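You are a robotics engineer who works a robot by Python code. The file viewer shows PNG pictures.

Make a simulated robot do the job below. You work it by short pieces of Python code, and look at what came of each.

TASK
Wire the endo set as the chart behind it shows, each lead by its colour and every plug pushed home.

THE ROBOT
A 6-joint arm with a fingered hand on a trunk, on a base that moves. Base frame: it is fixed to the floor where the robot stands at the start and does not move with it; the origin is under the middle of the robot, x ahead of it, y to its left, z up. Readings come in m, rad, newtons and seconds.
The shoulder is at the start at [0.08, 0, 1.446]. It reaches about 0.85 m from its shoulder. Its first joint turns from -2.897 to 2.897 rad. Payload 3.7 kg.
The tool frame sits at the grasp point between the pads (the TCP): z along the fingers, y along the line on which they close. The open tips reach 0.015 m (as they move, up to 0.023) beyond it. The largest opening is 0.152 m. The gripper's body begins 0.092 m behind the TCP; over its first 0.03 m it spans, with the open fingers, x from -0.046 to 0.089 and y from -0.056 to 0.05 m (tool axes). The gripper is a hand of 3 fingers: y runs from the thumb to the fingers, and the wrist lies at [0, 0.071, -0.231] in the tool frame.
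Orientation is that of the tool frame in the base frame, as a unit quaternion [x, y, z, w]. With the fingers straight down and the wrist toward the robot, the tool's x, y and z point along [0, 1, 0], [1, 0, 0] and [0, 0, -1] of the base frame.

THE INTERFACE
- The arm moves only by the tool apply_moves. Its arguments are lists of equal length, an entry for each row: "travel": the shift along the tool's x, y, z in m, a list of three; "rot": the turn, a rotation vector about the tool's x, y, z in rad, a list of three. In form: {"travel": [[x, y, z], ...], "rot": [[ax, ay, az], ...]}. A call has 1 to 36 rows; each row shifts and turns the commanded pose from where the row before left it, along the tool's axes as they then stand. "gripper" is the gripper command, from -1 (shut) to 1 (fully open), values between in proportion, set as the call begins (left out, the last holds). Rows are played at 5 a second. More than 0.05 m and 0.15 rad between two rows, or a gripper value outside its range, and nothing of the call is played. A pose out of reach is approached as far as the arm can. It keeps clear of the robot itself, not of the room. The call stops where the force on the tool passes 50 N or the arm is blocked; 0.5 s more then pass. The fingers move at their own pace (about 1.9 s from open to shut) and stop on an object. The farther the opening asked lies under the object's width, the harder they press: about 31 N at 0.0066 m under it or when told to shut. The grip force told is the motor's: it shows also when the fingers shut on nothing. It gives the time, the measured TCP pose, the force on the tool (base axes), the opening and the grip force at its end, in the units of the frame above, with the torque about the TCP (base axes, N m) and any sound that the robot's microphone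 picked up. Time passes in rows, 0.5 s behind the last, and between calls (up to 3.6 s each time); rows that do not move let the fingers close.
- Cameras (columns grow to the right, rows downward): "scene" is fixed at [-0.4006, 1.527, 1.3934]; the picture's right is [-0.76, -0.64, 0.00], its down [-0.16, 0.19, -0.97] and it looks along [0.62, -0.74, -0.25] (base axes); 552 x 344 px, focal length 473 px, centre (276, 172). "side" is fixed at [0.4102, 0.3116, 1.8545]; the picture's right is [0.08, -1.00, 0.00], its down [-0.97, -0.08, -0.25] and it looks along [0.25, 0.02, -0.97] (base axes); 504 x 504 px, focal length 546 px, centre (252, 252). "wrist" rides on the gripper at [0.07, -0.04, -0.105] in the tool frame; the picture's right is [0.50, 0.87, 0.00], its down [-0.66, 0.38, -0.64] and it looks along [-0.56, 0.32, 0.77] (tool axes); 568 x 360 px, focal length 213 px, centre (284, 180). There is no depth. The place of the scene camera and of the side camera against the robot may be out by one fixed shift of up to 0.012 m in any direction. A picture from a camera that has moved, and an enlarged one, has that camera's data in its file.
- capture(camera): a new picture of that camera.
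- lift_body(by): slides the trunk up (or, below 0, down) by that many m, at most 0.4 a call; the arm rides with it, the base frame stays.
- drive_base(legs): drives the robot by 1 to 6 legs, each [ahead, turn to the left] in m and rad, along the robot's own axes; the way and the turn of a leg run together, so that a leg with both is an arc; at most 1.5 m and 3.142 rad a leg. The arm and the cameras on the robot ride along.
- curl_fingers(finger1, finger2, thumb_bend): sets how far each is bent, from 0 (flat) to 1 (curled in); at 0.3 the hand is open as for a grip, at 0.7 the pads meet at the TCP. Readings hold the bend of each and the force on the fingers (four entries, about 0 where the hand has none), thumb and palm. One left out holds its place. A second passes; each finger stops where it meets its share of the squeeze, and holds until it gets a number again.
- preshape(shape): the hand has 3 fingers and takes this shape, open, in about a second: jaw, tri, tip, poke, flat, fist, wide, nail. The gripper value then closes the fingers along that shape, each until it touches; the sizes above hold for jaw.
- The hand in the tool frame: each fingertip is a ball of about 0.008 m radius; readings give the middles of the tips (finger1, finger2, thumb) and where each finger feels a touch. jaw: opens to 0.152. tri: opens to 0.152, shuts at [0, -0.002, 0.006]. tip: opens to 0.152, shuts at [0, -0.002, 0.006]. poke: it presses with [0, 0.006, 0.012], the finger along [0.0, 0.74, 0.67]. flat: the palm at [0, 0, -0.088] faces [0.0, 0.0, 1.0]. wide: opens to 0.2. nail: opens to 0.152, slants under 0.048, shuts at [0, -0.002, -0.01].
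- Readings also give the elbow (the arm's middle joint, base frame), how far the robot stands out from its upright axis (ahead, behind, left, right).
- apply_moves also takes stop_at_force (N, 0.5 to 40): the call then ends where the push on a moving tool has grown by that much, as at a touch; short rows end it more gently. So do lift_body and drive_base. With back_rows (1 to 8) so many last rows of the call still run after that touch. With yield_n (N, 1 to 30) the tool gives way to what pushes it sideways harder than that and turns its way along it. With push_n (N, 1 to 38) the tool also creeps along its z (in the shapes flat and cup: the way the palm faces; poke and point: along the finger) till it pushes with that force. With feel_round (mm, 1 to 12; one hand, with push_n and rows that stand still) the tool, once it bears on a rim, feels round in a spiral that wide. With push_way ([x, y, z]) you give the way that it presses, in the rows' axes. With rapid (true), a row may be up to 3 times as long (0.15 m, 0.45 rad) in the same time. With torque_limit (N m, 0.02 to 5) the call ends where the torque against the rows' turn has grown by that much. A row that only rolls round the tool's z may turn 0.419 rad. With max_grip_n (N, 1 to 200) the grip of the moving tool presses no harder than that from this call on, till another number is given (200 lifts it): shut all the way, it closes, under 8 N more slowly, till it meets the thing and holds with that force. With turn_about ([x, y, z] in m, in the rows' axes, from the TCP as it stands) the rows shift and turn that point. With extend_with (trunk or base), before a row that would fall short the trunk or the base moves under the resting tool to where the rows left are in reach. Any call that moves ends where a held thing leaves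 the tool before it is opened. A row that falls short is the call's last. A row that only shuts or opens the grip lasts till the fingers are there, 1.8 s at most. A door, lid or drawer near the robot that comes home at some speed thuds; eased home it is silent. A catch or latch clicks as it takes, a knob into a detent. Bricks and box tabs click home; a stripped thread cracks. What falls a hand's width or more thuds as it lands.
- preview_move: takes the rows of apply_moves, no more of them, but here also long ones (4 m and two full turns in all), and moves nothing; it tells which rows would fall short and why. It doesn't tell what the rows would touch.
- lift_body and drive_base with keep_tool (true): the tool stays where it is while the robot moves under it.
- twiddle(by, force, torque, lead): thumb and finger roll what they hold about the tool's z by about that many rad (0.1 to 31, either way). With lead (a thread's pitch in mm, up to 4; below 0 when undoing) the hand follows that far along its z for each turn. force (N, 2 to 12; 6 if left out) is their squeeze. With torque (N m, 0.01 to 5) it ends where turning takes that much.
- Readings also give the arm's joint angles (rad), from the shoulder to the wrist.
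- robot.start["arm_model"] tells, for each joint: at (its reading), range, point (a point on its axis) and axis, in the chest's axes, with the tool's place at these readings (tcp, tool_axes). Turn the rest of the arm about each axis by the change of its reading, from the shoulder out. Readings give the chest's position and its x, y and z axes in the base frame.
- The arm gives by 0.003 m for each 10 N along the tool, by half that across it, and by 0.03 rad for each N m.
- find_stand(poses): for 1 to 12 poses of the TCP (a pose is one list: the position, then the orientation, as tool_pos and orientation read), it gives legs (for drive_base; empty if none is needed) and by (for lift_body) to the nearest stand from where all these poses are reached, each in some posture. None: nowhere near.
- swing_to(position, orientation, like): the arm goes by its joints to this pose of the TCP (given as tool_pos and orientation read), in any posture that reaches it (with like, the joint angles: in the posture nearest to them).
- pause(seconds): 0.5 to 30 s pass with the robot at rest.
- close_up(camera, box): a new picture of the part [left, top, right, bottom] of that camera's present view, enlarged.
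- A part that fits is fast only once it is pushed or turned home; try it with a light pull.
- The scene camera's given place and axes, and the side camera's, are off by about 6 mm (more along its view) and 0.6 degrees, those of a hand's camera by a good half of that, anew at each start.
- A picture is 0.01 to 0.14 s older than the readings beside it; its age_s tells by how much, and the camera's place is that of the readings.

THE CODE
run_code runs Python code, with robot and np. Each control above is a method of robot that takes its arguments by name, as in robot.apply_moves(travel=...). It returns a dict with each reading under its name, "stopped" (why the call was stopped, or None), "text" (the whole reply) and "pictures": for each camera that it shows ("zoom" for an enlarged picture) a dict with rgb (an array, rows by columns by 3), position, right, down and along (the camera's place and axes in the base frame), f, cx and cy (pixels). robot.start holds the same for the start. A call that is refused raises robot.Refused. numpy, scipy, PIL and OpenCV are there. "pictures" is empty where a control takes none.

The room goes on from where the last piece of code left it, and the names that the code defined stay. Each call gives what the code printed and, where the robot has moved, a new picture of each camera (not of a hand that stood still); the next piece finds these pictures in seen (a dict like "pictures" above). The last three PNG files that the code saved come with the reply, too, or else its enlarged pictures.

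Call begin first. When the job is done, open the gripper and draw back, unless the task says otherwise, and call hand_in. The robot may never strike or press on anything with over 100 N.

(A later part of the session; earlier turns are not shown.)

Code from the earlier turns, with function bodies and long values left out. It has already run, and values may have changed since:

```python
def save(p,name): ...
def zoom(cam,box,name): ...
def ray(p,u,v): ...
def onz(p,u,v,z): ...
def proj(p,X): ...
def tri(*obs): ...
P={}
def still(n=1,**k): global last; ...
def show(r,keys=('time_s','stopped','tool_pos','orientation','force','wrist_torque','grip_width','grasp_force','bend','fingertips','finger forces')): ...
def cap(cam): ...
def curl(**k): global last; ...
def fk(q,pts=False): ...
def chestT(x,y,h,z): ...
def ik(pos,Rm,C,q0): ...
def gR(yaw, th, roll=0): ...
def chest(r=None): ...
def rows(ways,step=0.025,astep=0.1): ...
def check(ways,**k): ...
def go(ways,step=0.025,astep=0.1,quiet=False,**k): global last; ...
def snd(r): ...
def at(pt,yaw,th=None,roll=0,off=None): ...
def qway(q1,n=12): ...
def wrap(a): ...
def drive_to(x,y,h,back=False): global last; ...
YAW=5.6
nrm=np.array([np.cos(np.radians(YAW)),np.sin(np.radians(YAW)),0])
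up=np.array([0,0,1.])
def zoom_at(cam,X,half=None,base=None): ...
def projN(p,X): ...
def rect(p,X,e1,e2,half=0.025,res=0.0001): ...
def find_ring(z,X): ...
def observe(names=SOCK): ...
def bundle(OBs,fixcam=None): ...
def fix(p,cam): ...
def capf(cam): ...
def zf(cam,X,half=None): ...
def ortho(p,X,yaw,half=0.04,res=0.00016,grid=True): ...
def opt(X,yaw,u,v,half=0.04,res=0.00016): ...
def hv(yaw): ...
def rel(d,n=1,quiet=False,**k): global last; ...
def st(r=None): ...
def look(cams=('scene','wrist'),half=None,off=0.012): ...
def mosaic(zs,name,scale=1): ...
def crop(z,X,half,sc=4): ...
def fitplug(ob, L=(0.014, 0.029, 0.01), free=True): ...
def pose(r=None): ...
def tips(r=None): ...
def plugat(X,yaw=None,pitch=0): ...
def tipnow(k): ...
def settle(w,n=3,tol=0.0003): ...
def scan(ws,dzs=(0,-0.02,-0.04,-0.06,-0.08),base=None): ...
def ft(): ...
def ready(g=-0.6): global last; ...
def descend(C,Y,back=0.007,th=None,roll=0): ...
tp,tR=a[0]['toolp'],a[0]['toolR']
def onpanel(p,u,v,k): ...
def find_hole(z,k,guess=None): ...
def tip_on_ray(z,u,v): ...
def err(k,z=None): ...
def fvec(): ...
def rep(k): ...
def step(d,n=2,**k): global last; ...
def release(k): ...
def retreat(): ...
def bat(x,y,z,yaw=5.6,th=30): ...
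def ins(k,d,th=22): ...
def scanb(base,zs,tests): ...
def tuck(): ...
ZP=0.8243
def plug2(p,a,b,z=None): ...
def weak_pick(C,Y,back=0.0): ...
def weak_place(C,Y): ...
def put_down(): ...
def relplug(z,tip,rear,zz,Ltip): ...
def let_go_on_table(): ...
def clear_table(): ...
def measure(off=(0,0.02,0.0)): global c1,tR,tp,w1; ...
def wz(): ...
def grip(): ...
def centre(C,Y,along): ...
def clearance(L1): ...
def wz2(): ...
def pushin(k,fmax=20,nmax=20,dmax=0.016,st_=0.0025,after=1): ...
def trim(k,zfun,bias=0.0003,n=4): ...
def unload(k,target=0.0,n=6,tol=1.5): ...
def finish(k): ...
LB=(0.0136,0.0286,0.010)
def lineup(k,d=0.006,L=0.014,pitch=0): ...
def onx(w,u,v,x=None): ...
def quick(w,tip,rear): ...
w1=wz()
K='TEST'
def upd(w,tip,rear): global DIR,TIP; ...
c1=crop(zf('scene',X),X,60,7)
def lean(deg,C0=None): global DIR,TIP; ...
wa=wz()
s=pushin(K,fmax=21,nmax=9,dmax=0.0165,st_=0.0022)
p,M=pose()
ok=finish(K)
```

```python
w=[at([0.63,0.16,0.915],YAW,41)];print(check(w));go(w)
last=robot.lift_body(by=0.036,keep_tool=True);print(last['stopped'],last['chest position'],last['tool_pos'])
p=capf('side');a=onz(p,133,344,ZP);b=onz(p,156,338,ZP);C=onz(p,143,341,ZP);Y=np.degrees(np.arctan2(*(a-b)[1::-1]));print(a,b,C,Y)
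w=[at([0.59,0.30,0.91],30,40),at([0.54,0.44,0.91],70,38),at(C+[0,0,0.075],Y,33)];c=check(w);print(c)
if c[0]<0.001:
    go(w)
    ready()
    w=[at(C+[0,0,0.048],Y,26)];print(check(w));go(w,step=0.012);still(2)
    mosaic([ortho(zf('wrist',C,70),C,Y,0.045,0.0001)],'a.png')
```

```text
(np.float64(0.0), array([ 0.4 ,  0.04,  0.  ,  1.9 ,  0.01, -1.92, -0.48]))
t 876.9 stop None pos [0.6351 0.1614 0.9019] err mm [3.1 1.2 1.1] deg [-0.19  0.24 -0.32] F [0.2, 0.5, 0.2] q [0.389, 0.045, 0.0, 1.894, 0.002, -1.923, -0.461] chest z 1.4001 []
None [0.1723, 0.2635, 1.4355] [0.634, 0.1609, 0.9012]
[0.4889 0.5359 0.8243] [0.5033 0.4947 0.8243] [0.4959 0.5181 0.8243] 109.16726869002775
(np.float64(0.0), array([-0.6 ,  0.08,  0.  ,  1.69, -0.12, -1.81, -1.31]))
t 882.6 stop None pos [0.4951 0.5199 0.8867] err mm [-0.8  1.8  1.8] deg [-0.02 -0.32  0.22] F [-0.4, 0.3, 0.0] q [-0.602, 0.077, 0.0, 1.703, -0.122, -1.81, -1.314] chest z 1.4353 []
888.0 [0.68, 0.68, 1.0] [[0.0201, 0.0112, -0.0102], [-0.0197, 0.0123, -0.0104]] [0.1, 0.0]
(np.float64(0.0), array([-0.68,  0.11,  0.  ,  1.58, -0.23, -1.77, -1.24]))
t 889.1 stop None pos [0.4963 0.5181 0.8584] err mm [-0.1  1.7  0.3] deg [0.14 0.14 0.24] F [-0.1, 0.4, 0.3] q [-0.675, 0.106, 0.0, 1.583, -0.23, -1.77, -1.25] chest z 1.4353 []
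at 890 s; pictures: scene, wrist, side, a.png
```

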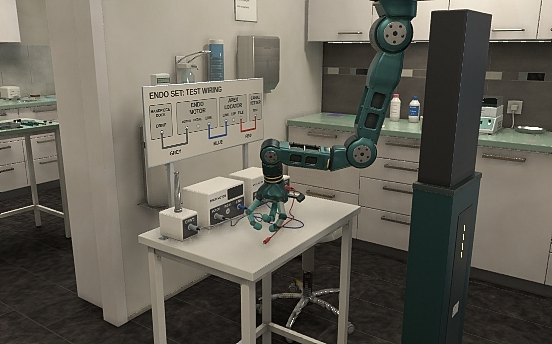

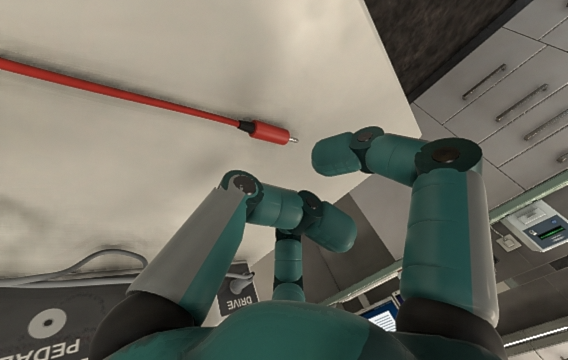

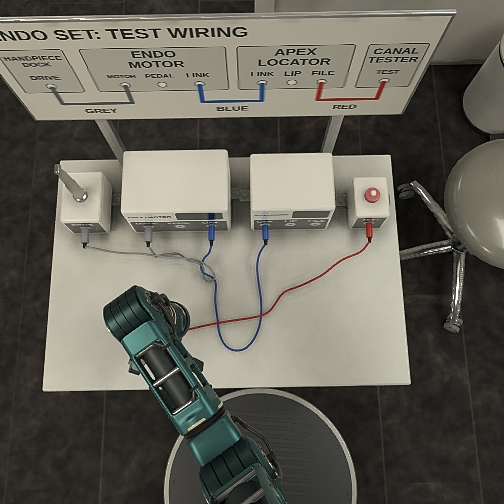

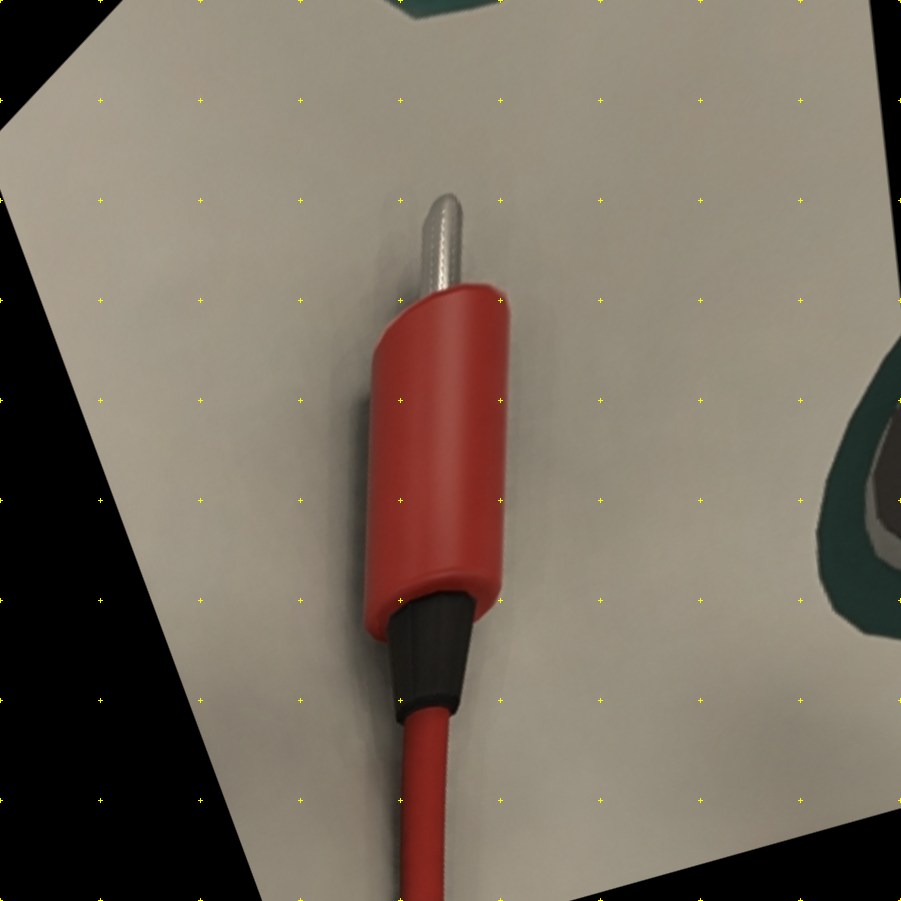

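```python
C=opt(C,Y,437,468,0.045,0.0001);Y=Y-2.0;print(C,Y)
if descend(C,Y,0.0075,th=26):
    clear_table();centre(C,Y,-0.003);clear_table()
    m=tips()[:2].mean(0)-C;print(m@hv(Y),m@hv(Y+90),tips())
    w0=wz()
    if abs(m@hv(Y+90))<0.002 and abs(m@hv(Y)+0.003)<0.002:
        still(1,max_grip_n=28)
        print(grip());still(3);st()
    mosaic([w0,wz()],'b.png',1)
```

```text
[0.4952 0.5159 0.8243] 107.16726869002775
t 890.5 stop None pos [0.4993 0.5061 0.834 ] err mm [ 1.4 -1.   0.2] deg [-0.18 -0.07 -0.18] F [0.2, -0.1, 0.3] q [-0.648, 0.089, 0.0, 1.511, -0.232, -1.686, -1.216] chest z 1.4353 []
t 894.7 stop stopped in row 14: the force on the tool changed by as much as was asked; the commanded pose now lies on the row's line, as far along as the tool got pos [0.4972 0.5073 0.8176] err mm [-0.8  0.2  6.8] deg [ 0.22  0.12 -0.13] F [0.6, 0.1, 0.6] q [-0.649, 0.098, 0.0, 1.435, -0.223, -1.618, -1.199] chest z 1.4353 []
  bend [0.68, 0.68, 1.0] tips [[0.0201, 0.0112, -0.0102], [-0.0197, 0.0123, -0.0104]] ff [0.0, 0.3] touch None F [0.07, 0.11, 0.52] None
[[0.4756 0.5077 0.8306]
 [0.5134 0.5202 0.8312]
 [0.4943 0.516  0.8647]]
  bend [0.68, 0.68, 1.0] tips [[0.0201, 0.0112, -0.0102], [-0.0197, 0.0123, -0.0104]] ff [0.0, 0.1] touch None F [-0.7, 0.33, 0.05] None
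along -0.0015 left 0.0025
along -0.0035 left 0.0001
  bend [0.68, 0.68, 1.0] tips [[0.0201, 0.0112, -0.0102], [-0.0197, 0.0123, -0.0104]] ff [0.0, 0.0] touch None F [0.13, 0.4, 0.22] None
-0.003529460992607417 0.00014106242577131443 [[0.4772 0.5063 0.8317]
 [0.515  0.5188 0.8323]
 [0.496  0.5146 0.8657]]
  bend [0.72, 0.73, 1.0] tips [[0.0129, 0.0085, -0.0107], [-0.0123, 0.0069, -0.0115]] ff [14.7, 14.5] touch [[0.0064, 0.0085, -0.0038], [-0.0053, 0.0092, -0.0033], None] F [0.13, 0.24, 0.34] None
  bend [0.72, 0.73, 1.0] tips [[0.0129, 0.0085, -0.0107], [-0.0123, 0.0069, -0.0115]] ff [14.6, 14.5] touch [[0.0059, 0.0092, -0.0038], [-0.0056, 0.0085, -0.0039], None] F [-0.3, -0.4, 1.2] None
True
  bend [0.72, 0.73, 1.0] tips [[0.0129, 0.0085, -0.0107], [-0.0123, 0.0069, -0.0115]] ff [14.5, 14.4] touch [[0.0061, 0.0091, -0.0042], [-0.0055, 0.01, -0.0042], None] F [0.01, -0.1, -0.14] None
at 900 s; pictures: scene, wrist, side, b.png
```

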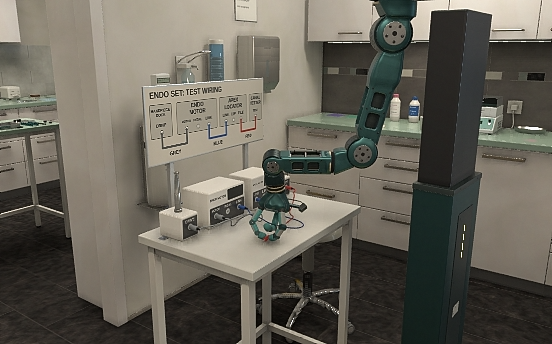

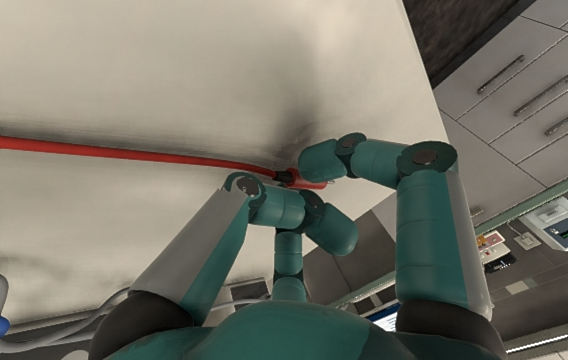

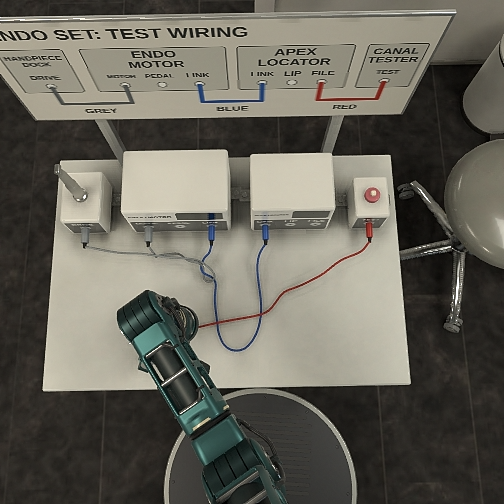

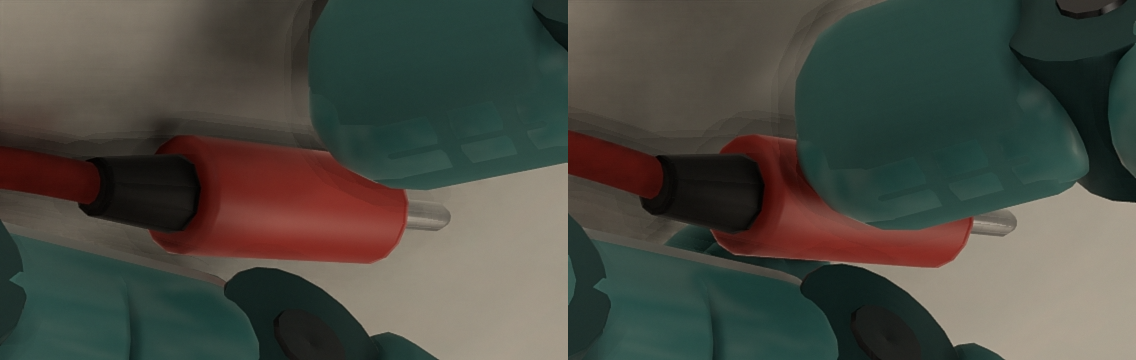

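```python
w=[at([0.507,0.475,0.848],100,26),at([0.53,0.43,0.856],42,25)];c=check(w);print(c)
if c[0]<0.001:
    go(w[:1],step=0.008,astep=0.05);st()
    if min(last['finger forces'][:2])>4:
        go(w[1:],step=0.008,astep=0.07);st()
        last=robot.pause(seconds=3);st()
        measure((0,0.012,-0.002));st()
```

```text
(np.float64(0.0), array([-0.49, -0.03,  0.  ,  1.69, -0.06, -1.91, -0.23]))
t 901.3 stop None pos [0.5066 0.4731 0.8333] err mm [-0.7 -0.2 -0.5] deg [-0.06  0.01  0.16] F [-0.5, 0.9, -0.3] q [-0.552, 0.042, 0.0, 1.569, -0.227, -1.7, -1.196] chest z 1.4353 []
  bend [0.72, 0.73, 1.0] tips [[0.0129, 0.0085, -0.0107], [-0.0123, 0.0069, -0.0115]] ff [14.5, 14.4] touch [[0.0067, 0.009, -0.0041], [-0.005, 0.0095, -0.0039], None] F [-0.5, 0.9, -0.3] None
t 904.8 stop None pos [0.5296 0.4268 0.8424] err mm [ 1.  -1.9  0.5] deg [ 0.16 -0.24  0.03] F [-0.6, -0.3, -0.3] q [-0.483, -0.033, 0.0, 1.686, -0.065, -1.901, -0.244] chest z 1.4353 []
  bend [0.73, 0.73, 1.0] tips [[0.0129, 0.0085, -0.0107], [-0.0123, 0.0069, -0.0115]] ff [14.4, 14.2] touch [[0.0056, 0.0093, -0.0038], [-0.0046, 0.0083, -0.004], None] F [-0.6, -0.3, -0.3] None
  bend [0.73, 0.73, 1.0] tips [[0.0129, 0.0085, -0.0107], [-0.0123, 0.0069, -0.0115]] ff [14.4, 14.2] touch [[0.0055, 0.009, -0.0038], [-0.0046, 0.0091, -0.0039], None] F [-0.03, 0.09, -0.18] None
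  bend [0.73, 0.73, 1.0] tips [[0.0129, 0.0085, -0.0107], [-0.0123, 0.0069, -0.0115]] ff [14.5, 14.2] touch [[0.0056, 0.0092, -0.0037], [-0.005, 0.009, -0.004], None] F [-0.21, 0.04, -0.43] None
at 908 s; pictures: scene, wrist, side, a.png, b.png
```

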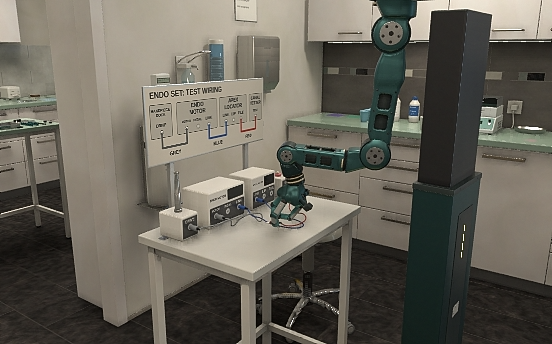

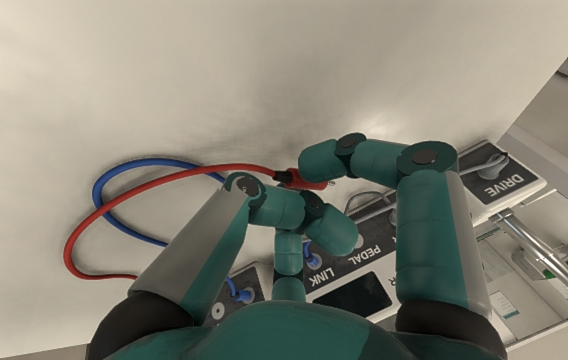

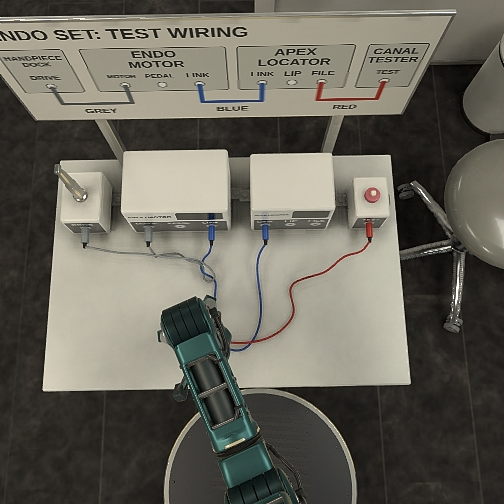

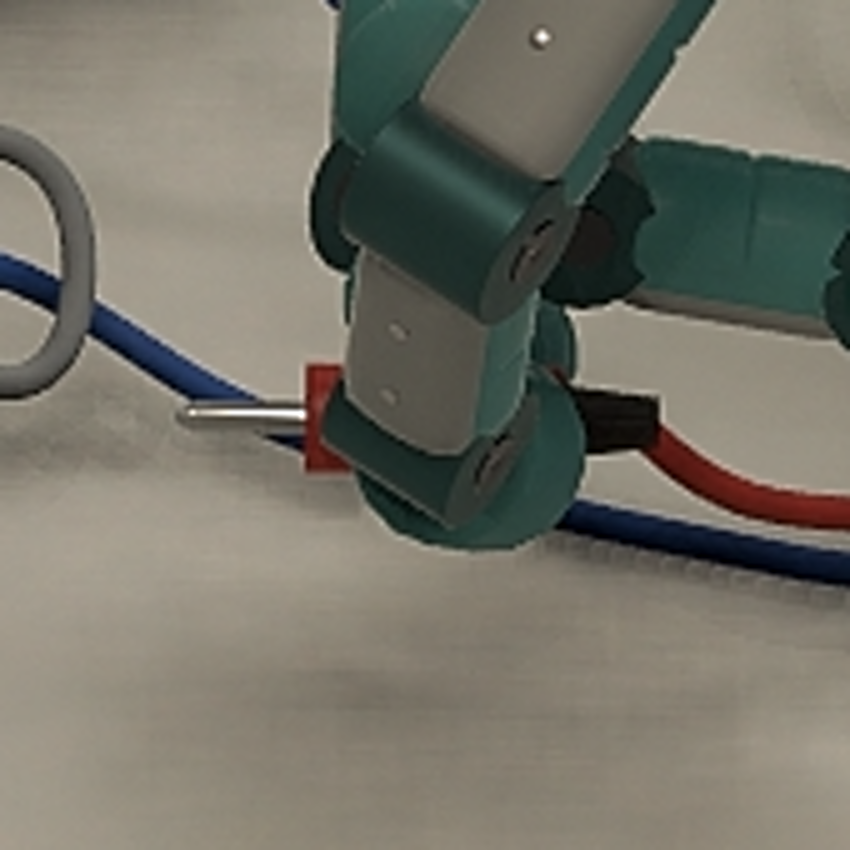

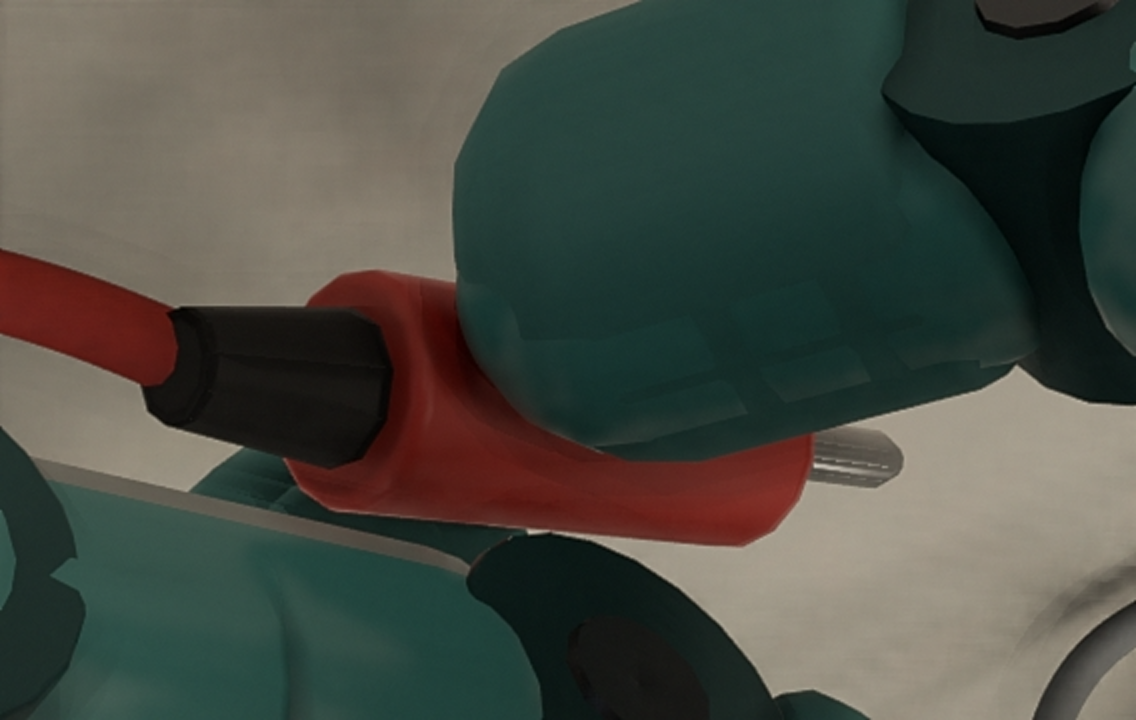

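```python
TIP,DIR=fitplug([(c1,tp,tR,0,174,414,5e-4),(c1,tp,tR,1,305,417,5e-4),(c1,tp,tR,3,660,420,5e-4),(w1,tp,tR,0,900/2,461/2,3e-4),(w1,tp,tR,3,176/2,367/2,3e-4)],LB)
clearance(0.0136)
K='FILE';TIP0,DIR0=TIP.copy(),DIR.copy();RX=(TIP0-DIR0*0.052)[0]
w=[at([0.55,0.38,0.878],30,30),at([0.58,0.27,0.878],12,30),at([0.62,0.205,0.872],YAW,27),at([0.665,0.203,0.866],YAW,24)];c=check(w);print(c)
if c[0]<0.001:
    go(w,step=0.012,astep=0.05);st()
    w2=wz();mosaic([w2],'b.png',2)
```

```text
tip [0.0015 0.0365 0.0082] yaw_left -0.8 theta_level 24.6 L [0.0136 0.0285 0.0099] sd [0.4286 0.3496 0.4528] [0.7822 0.674 ]
res [ 0.7  1.4 -0.   0.9  0.6  0.7  0.5  1.2  0.4  0.6  0.  -0.1 -0.1]
body front 23.0 hinge ~ 19.5 thumb 16.8
(np.float64(0.0), array([ 0.19,  0.27,  0.  ,  1.34, -0.08, -1.88, -0.28]))
t 913.9 stop None pos [0.6611 0.2026 0.8529] err mm [-1.7 -0.2  1. ] deg [ 0.1   0.04 -0.25] F [1.0, 0.2, 0.7] q [0.188, 0.265, 0.0, 1.349, -0.077, -1.883, -0.276] chest z 1.4356 []
  bend [0.74, 0.74, 1.0] tips [[0.0122, 0.0072, -0.0132], [-0.0105, 0.0063, -0.0131]] ff [14.7, 15.4] touch [[0.0057, 0.0064, -0.0096], [-0.0046, 0.007, -0.0106], None] F [1.0, 0.2, 0.7] None
at 914 s; pictures: scene, wrist, side, b.png
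```

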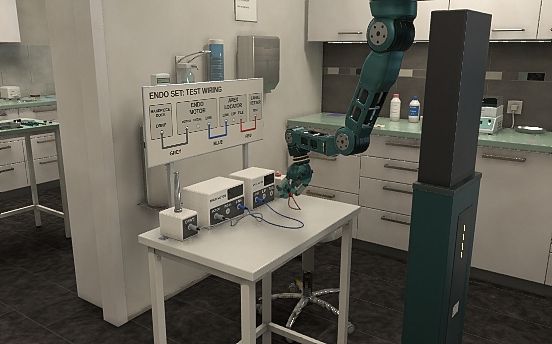

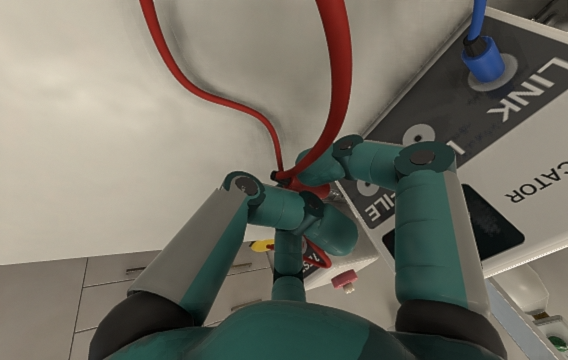

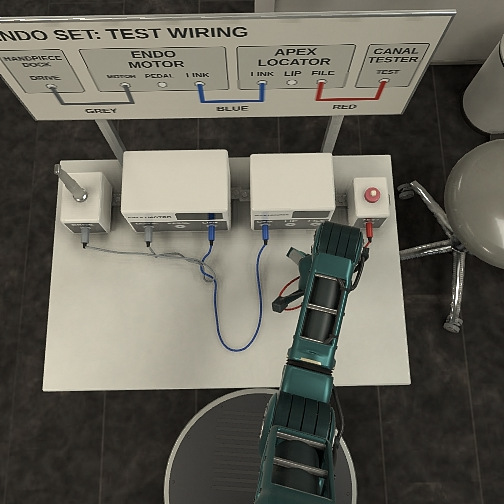

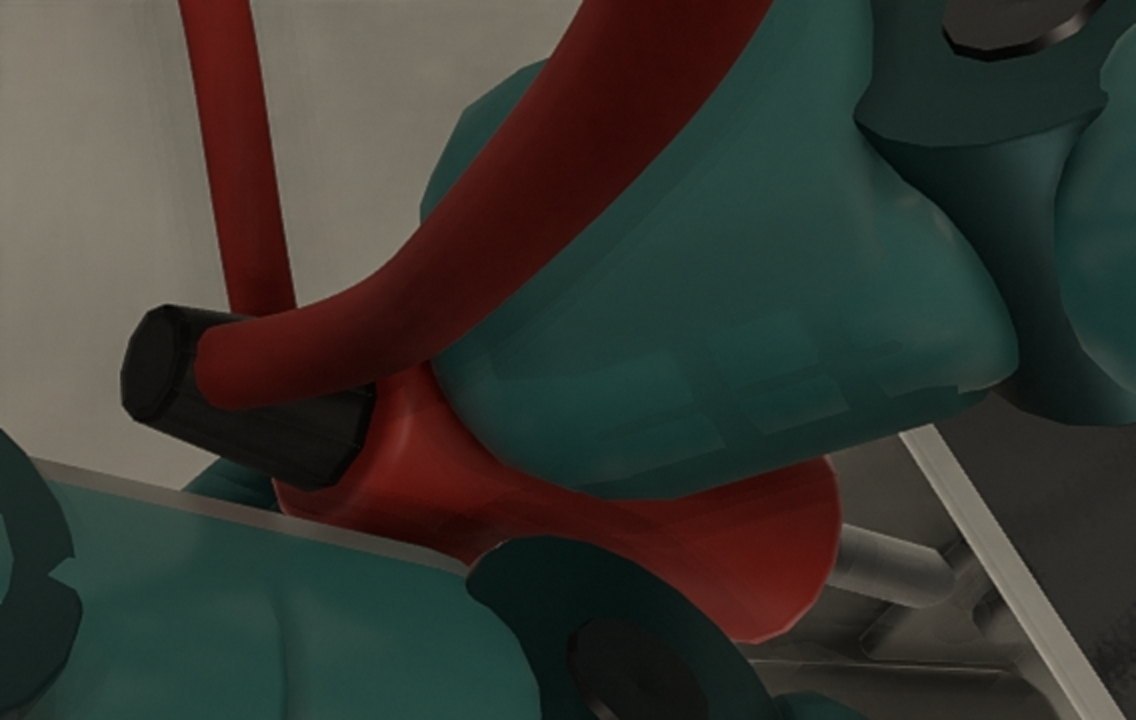

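```python
upd(w2,(956/2,586/2),(153/2,362/2));print(DIR);clearance(0.0136)
p,M=pose();X=p.copy()
c1=zf('scene',X);mosaic([c1],'a.png',2)
mosaic([zf('side',np.array([0.63,0.22,0.84]),80)],'b.png',2)
```

```text
TIP [ 0.0015  0.0383 -0.0008] len 0.052 theta_level 14.3
[-0.0146  0.9691  0.2462]
body front 23.3 hinge ~ 22.4 thumb 25.6
at 915 s; pictures: a.png, b.png
```

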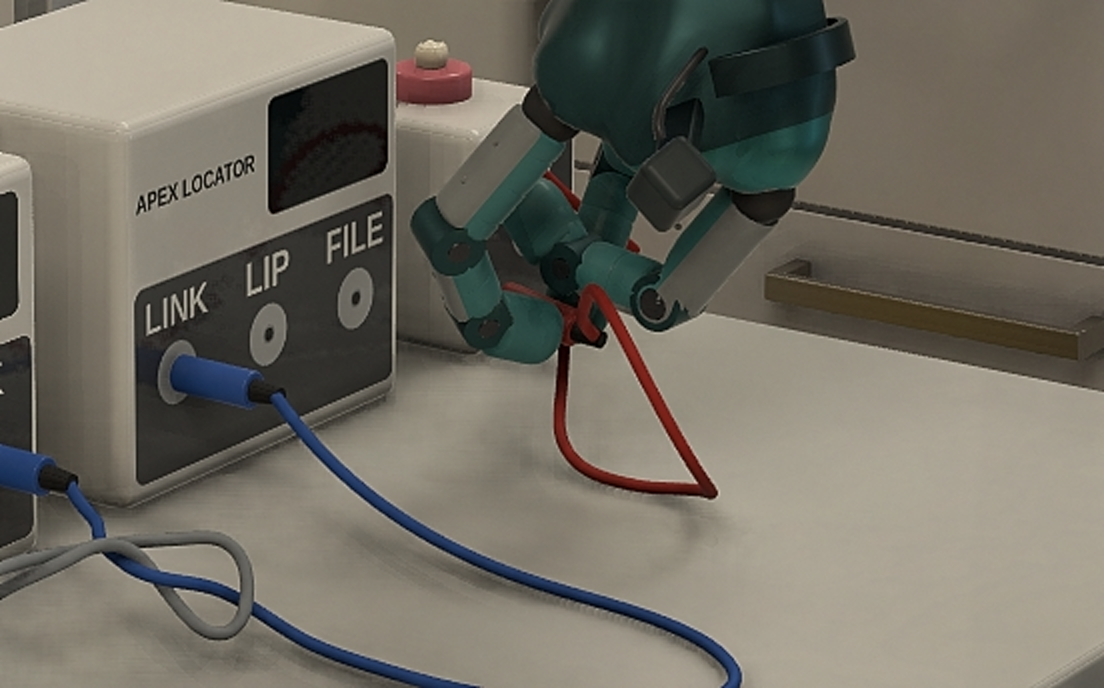

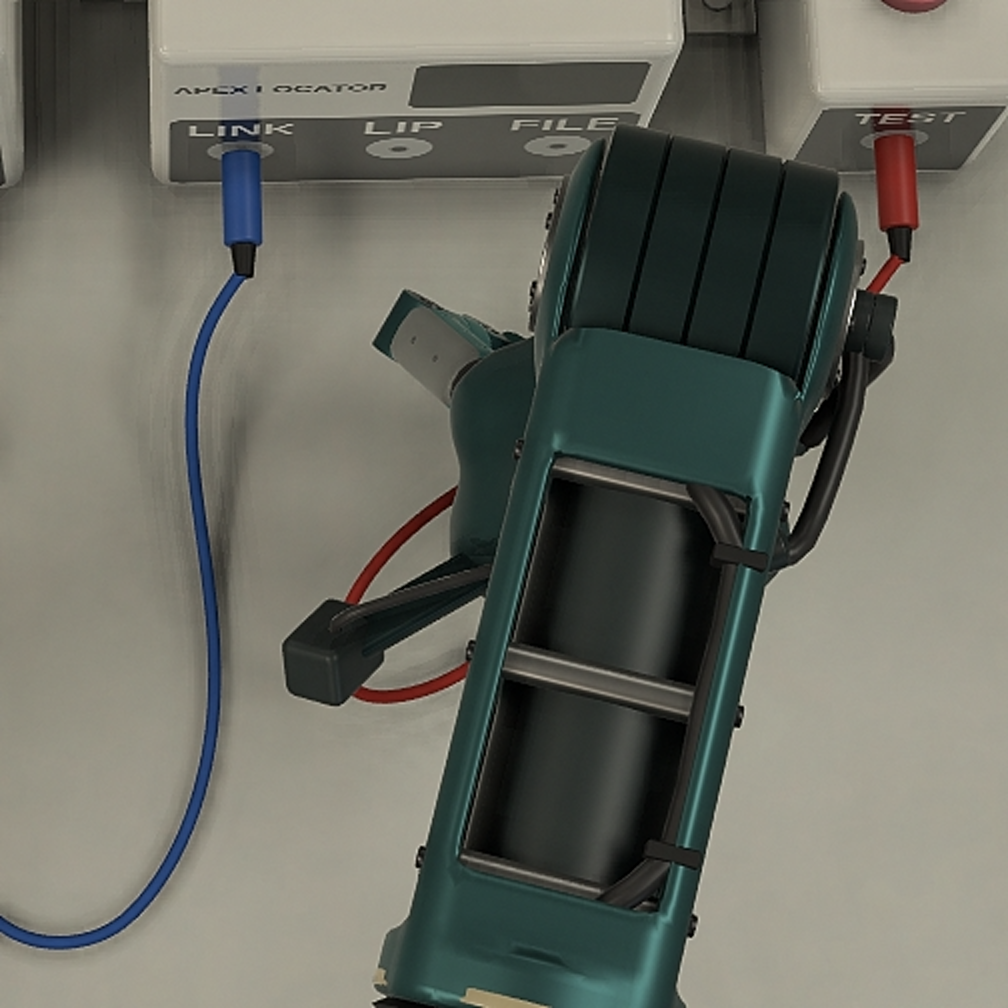

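```python
RX=TIP0[0];upd(w2,(956/2,586/2),(153/2,362/2))
ok=lineup(K,0.007,pitch=2);print(ok)
w3=wz();mosaic([w3],'b.png',2);err(K,w3)
```

```text
TIP [ 0.0015  0.0383 -0.0008] len 0.0514 theta_level 13.2
(np.float64(0.0), array([ 0.13,  0.68,  0.  ,  0.61, -0.09, -1.72, -0.2 ]))
t 916.1 stop None pos [0.6762 0.2042 0.8452] err mm [-0.5 -0.9 -0.7] deg [-0.17 -0.02  0.31] F [0.9, 0.2, -0.4] q [0.154, 0.445, 0.0, 1.047, -0.11, -1.911, -0.251] chest z 1.4356 []
  bend [0.74, 0.74, 1.0] tips [[0.0122, 0.0072, -0.0132], [-0.0105, 0.0063, -0.0131]] ff [14.7, 15.6] touch [[0.0056, 0.0071, -0.0107], [-0.0051, 0.0069, -0.0095], None] F [0.9, 0.2, -0.4] None
t 917.7 stop None pos [0.6938 0.2069 0.8459] err mm [-0.8  0.  -0. ] deg [-0.19  0.08 -0.28] F [0.3, 0.3, -0.2] q [0.143, 0.518, 0.0, 0.923, -0.099, -1.862, -0.225] chest z 1.4356 []
(array([-7.5851, -0.1339,  0.2089]), array([-0.2581,  1.9588]))
True
hole-P [ 0.1 -0.6 -1.3] score 0.95 tip err (depth,left,up) [-7.58  0.52  1.51]
at 918 s; pictures: scene, wrist, side, b.png
```

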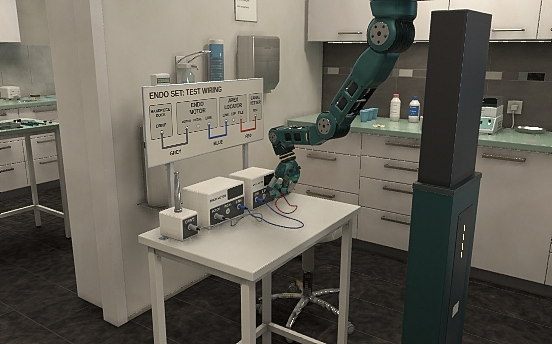

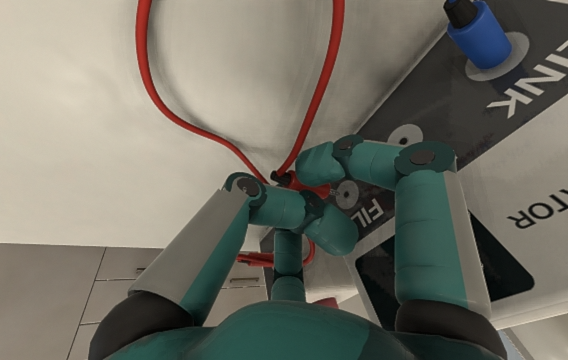

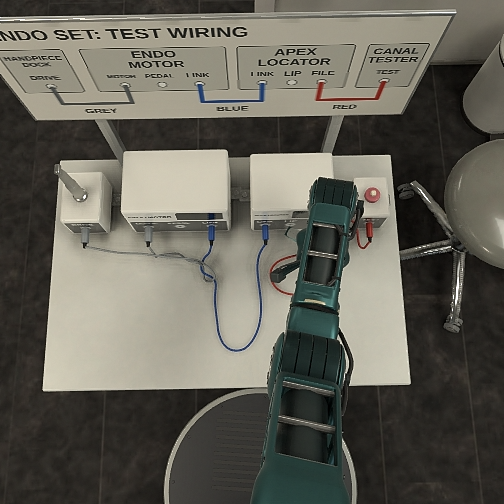

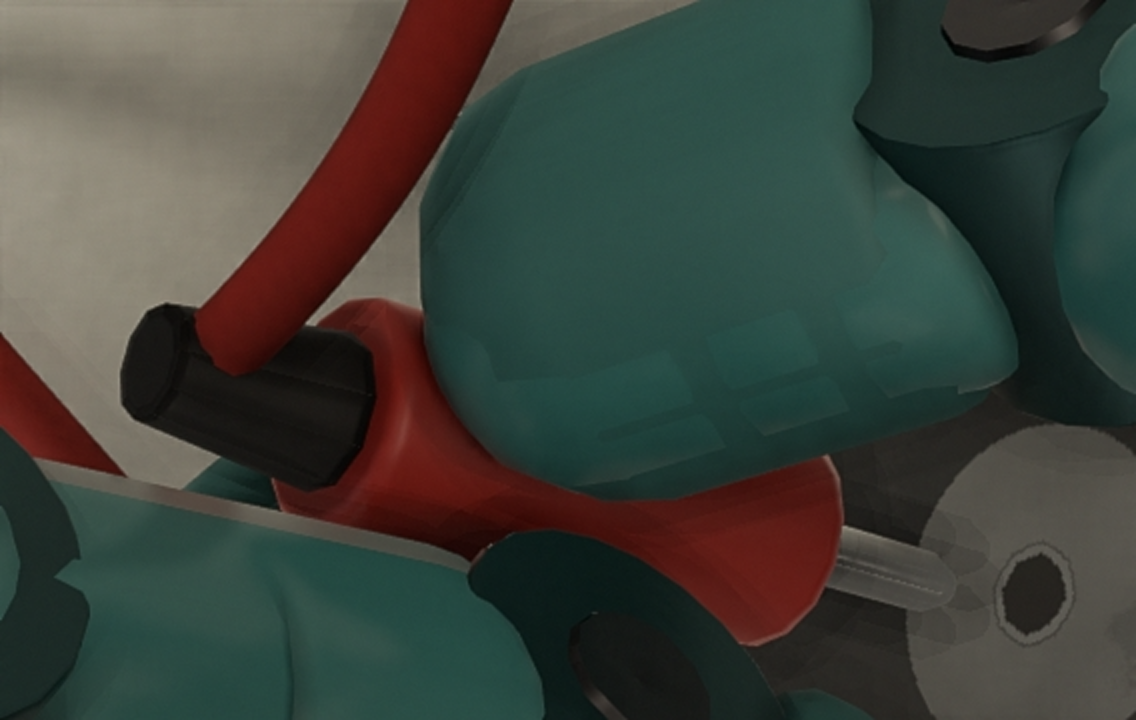

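```python
upd(w3,(957/2,589/2),(153/2,361/2))
ok=trim(K,wz,n=5);print(ok)
if ok:
    d=tipnow(K)[0][0]/1000
    rel(nrm*(-0.0025-d),n=5,stop_at_force=3);still(2);rep(K)
    w3=wz();e,s=err(K,w3)
    if abs(fvec()[0])<1.2 and np.linalg.norm(e-nrm*(e@nrm))<0.0013:
        rel(nrm*0.008,n=8,stop_at_force=3.5);still(2);rep(K);st()
    mosaic([w3,wz()],'b.png',1)
```

```text
TIP [ 0.0015  0.0383 -0.001 ] len 0.0513 theta_level 12.9
hole-P [ 0.1 -0.6 -1.3] score 0.95 tip err (depth,left,up) [-7.62  0.52  1.73]
hole-P [ 0.1 -0.6 -0.2] score 0.96 tip err (depth,left,up) [-6.39 -0.29 -0.45]
hole-P [-0.   0.3  0.4] score 0.95 tip err (depth,left,up) [-6.54 -0.2   0.83]
True
t 921.3 None [0.6994, 0.2071, 0.8468] F [0.3, 0.1, 0.2] ff [14.6, 15.6] []
t 921.8 tip [-3.5  0.1  2.5] F [-0.1 -0.1  0.2] ff [14.8, 15.6, 0.0] None []
hole-P [ 0.  -0.4  0.8] score 0.91 tip err (depth,left,up) [-3.51  0.51  1.76]
at 922 s; pictures: scene, wrist, side, b.png
```

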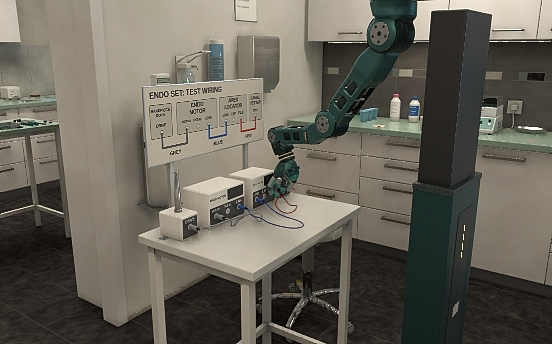

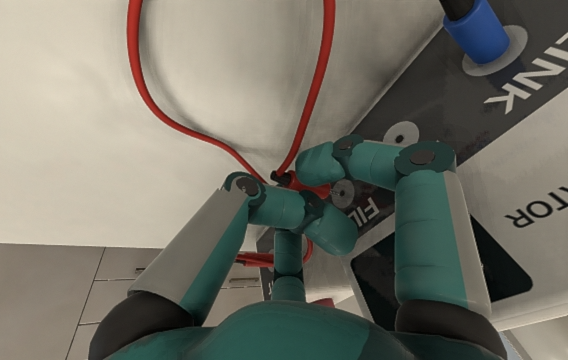

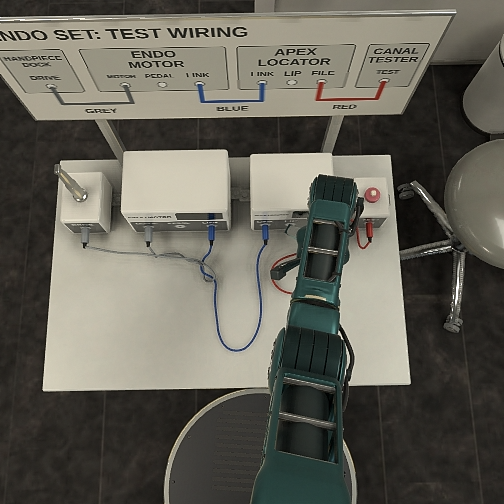

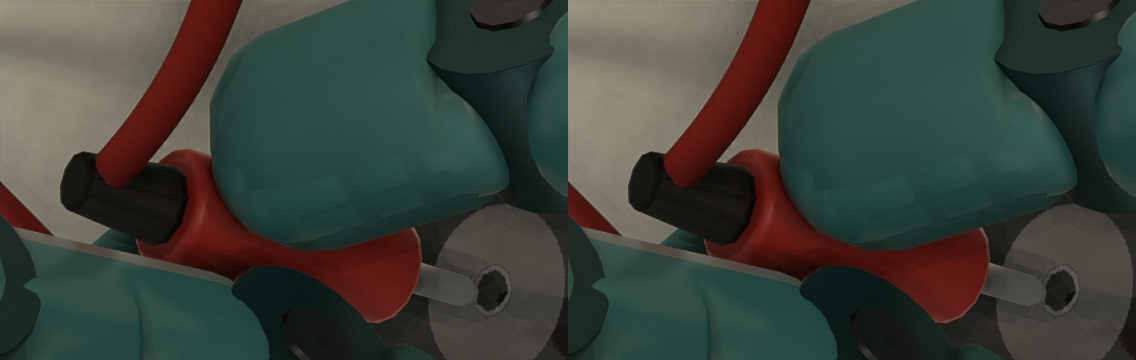

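```python
ok=trim(K,wz,bias=0.0,n=5);print(ok)
w3=wz()
if ok:
    rel(nrm*0.008,n=8,stop_at_force=3.5);still(2);rep(K);st()
mosaic([w3,wz()],'b.png',1)
```

```text
hole-P [ 0.  -0.4  0.8] score 0.91 tip err (depth,left,up) [-3.51  0.51  1.76]
hole-P [-0.1  0.5  0.9] score 0.9 tip err (depth,left,up) [-1.63 -1.14 -0.33]
hole-P [-0.   0.3  1.7] score 0.9 tip err (depth,left,up) [-2.33 -1.11 -0.77]
hole-P [0.  0.  0.5] score 0.92 tip err (depth,left,up) [-2.73 -0.12  0.27]
True
t 926.6 None [0.7051, 0.2083, 0.8462] F [-2.5, -0.3, -0.7] ff [15.4, 16.4] []
t 927.1 tip [ 3.4 -0.2  0.2] F [-3.3  0.1 -0.1] ff [15.5, 16.4, 0.0] None []
  bend [0.74, 0.74, 1.0] tips [[0.0122, 0.0072, -0.0132], [-0.0105, 0.0063, -0.0131]] ff [15.5, 16.4] touch [[0.0049, 0.0076, -0.0105], [-0.0046, 0.0068, -0.0104], None] F [-3.32, -0.21, -0.12] None
at 927 s; pictures: scene, wrist, side, b.png
```

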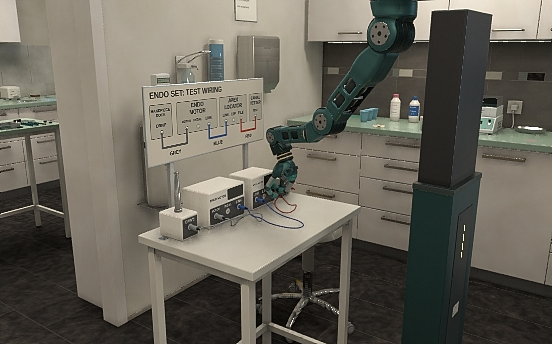

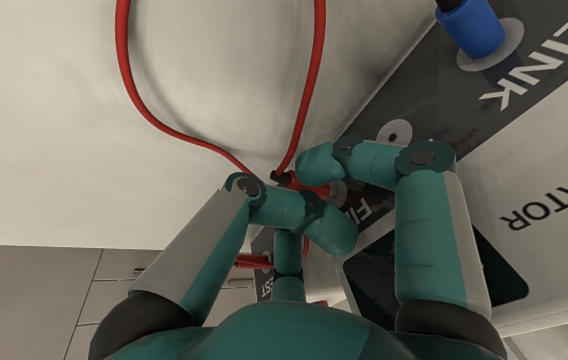

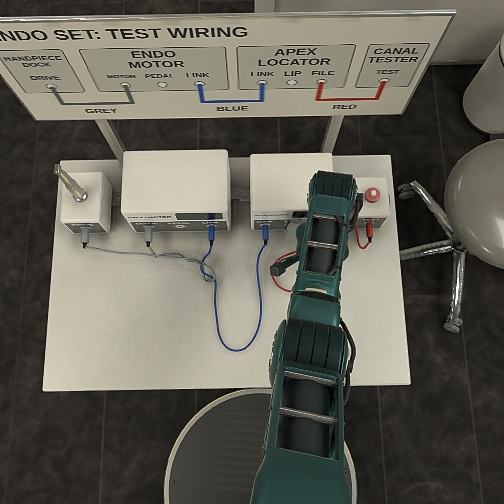

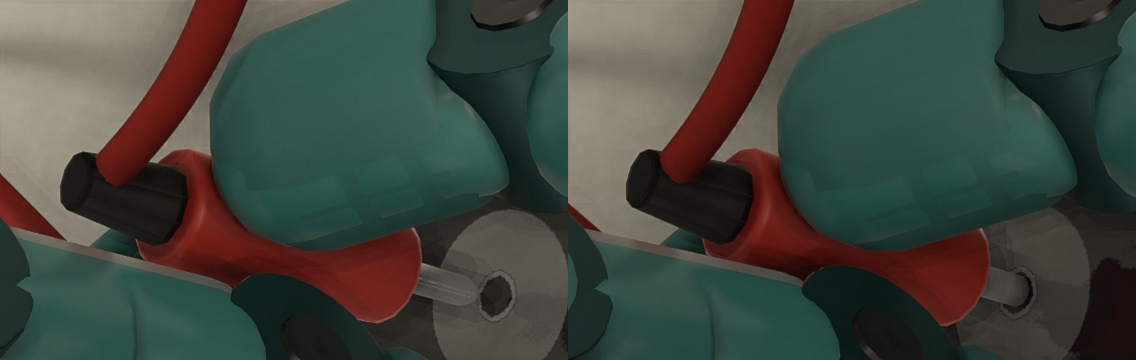

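```python
s=pushin(K,fmax=6,nmax=3,dmax=0.0065,st_=0.002)
unload(K,-3,3,1.5)
wa=wz();lean(8)
mosaic([wa,wz()],'b.png',1)
```

```text
t 928.0 tip [4.4 1.3 0.1] F [-4.2  0.9 -0.9] ff [16.1, 16.6, 0.1] None []
t 928.9 tip [7.7 0.4 0.8] F [-3.2  0.4 -0.6] ff [16.0, 16.9, 0.0] None []
  bend [0.74, 0.74, 1.0] tips [[0.0124, 0.0069, -0.0138], [-0.0105, 0.0063, -0.0131]] ff [16.0, 16.9] touch [[0.0043, 0.007, -0.0102], [-0.0043, 0.0063, -0.0105], None] F [-3.25, 0.1, -0.57] None
t 931.6 stop None pos [0.7117 0.2086 0.8441] err mm [ 1.  -0.4 -2.1] deg [-0.12  0.09 -0.04] F [-2.6, 0.2, -1.3] q [0.15, 0.456, 0.0, 1.018, -0.07, -1.763, -0.227] chest z 1.4361 []
t 932.1 tip [ 8.7 -0.2 -1.4] F [-2.5 -0.2 -1.1] ff [17.5, 18.7, 0.0] None []
  bend [0.74, 0.74, 1.0] tips [[0.0118, 0.007, -0.0129], [-0.0105, 0.0063, -0.0131]] ff [17.5, 18.7] touch [[0.0053, 0.0071, -0.0092], [-0.0054, 0.0073, -0.0094], None] F [-2.48, -0.42, -1.06] None
at 932 s; pictures: scene, wrist, side, b.png
```

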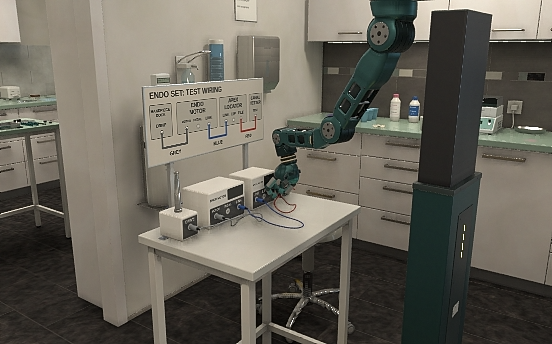

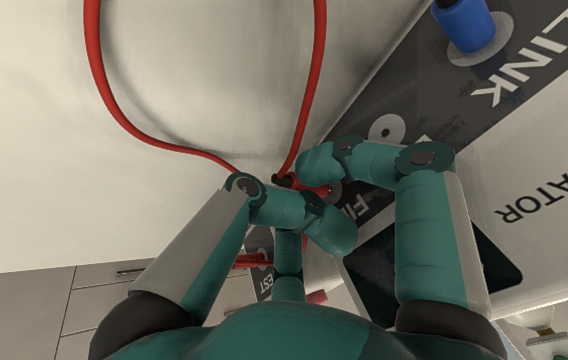

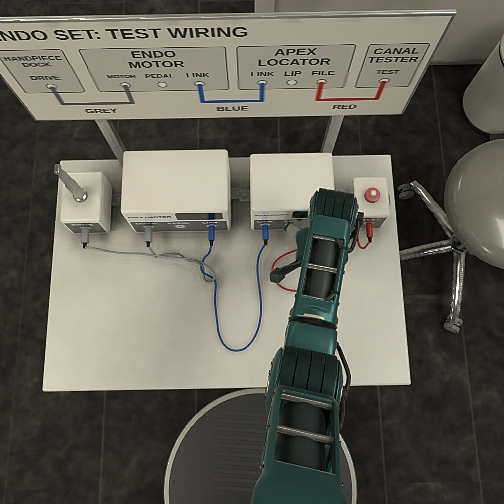

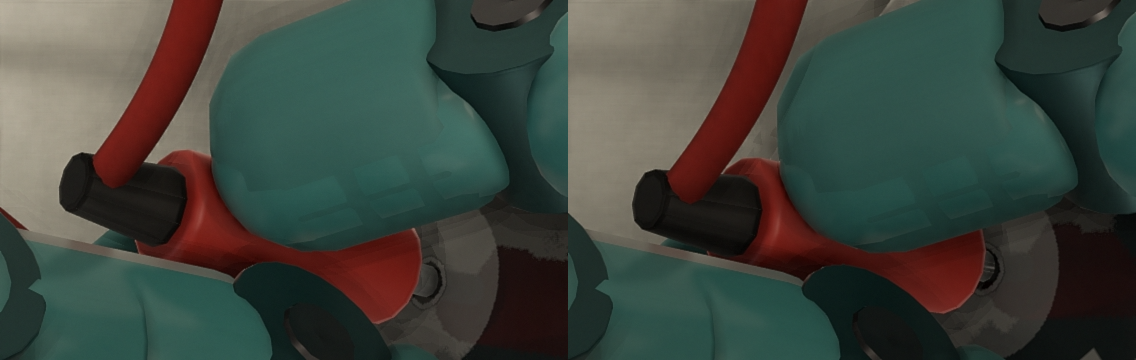

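```python
s=pushin(K,fmax=21,nmax=9,dmax=0.0165,st_=0.0022);print(s)
mosaic([wz()],'b.png',2)
```

```text
t 933.0 tip [ 9.  -0.2 -1.5] F [-5.2 -0.1 -1.4] ff [17.9, 19.8, 0.0] None []
t 933.9 tip [ 9.7  0.2 -0.9] F [-7.1 -0.2 -1.1] ff [18.6, 19.5, 0.1] None []
t 935.0 tip [ 9.5  0.1 -1.2] F [-10.4  -1.3  -0.7] ff [16.9, 18.4, 0.0] None []
t 935.9 tip [10.8  1.3 -1.8] F [-12.4  -0.8   1.1] ff [17.1, 17.8, 0.0] None []
t 936.9 tip [15.2  0.3 -0.6] F [-11.6   1.2  -0.9] ff [17.4, 16.4, 0.1] None ['heard: snap']
t 937.8 tip [14.9  1.   0.1] F [-11.1  -0.5  -0.3] ff [17.2, 17.3, 0.1] None []
  bend [0.74, 0.74, 1.0] tips [[0.0111, 0.0074, -0.014], [-0.0113, 0.006, -0.0135]] ff [17.2, 17.3] touch [[0.0051, 0.0071, -0.0114], [-0.0049, 0.0059, -0.0116], None] F [-11.01, -1.61, -0.3] None
True
at 938 s; pictures: scene, wrist, side, b.png
```

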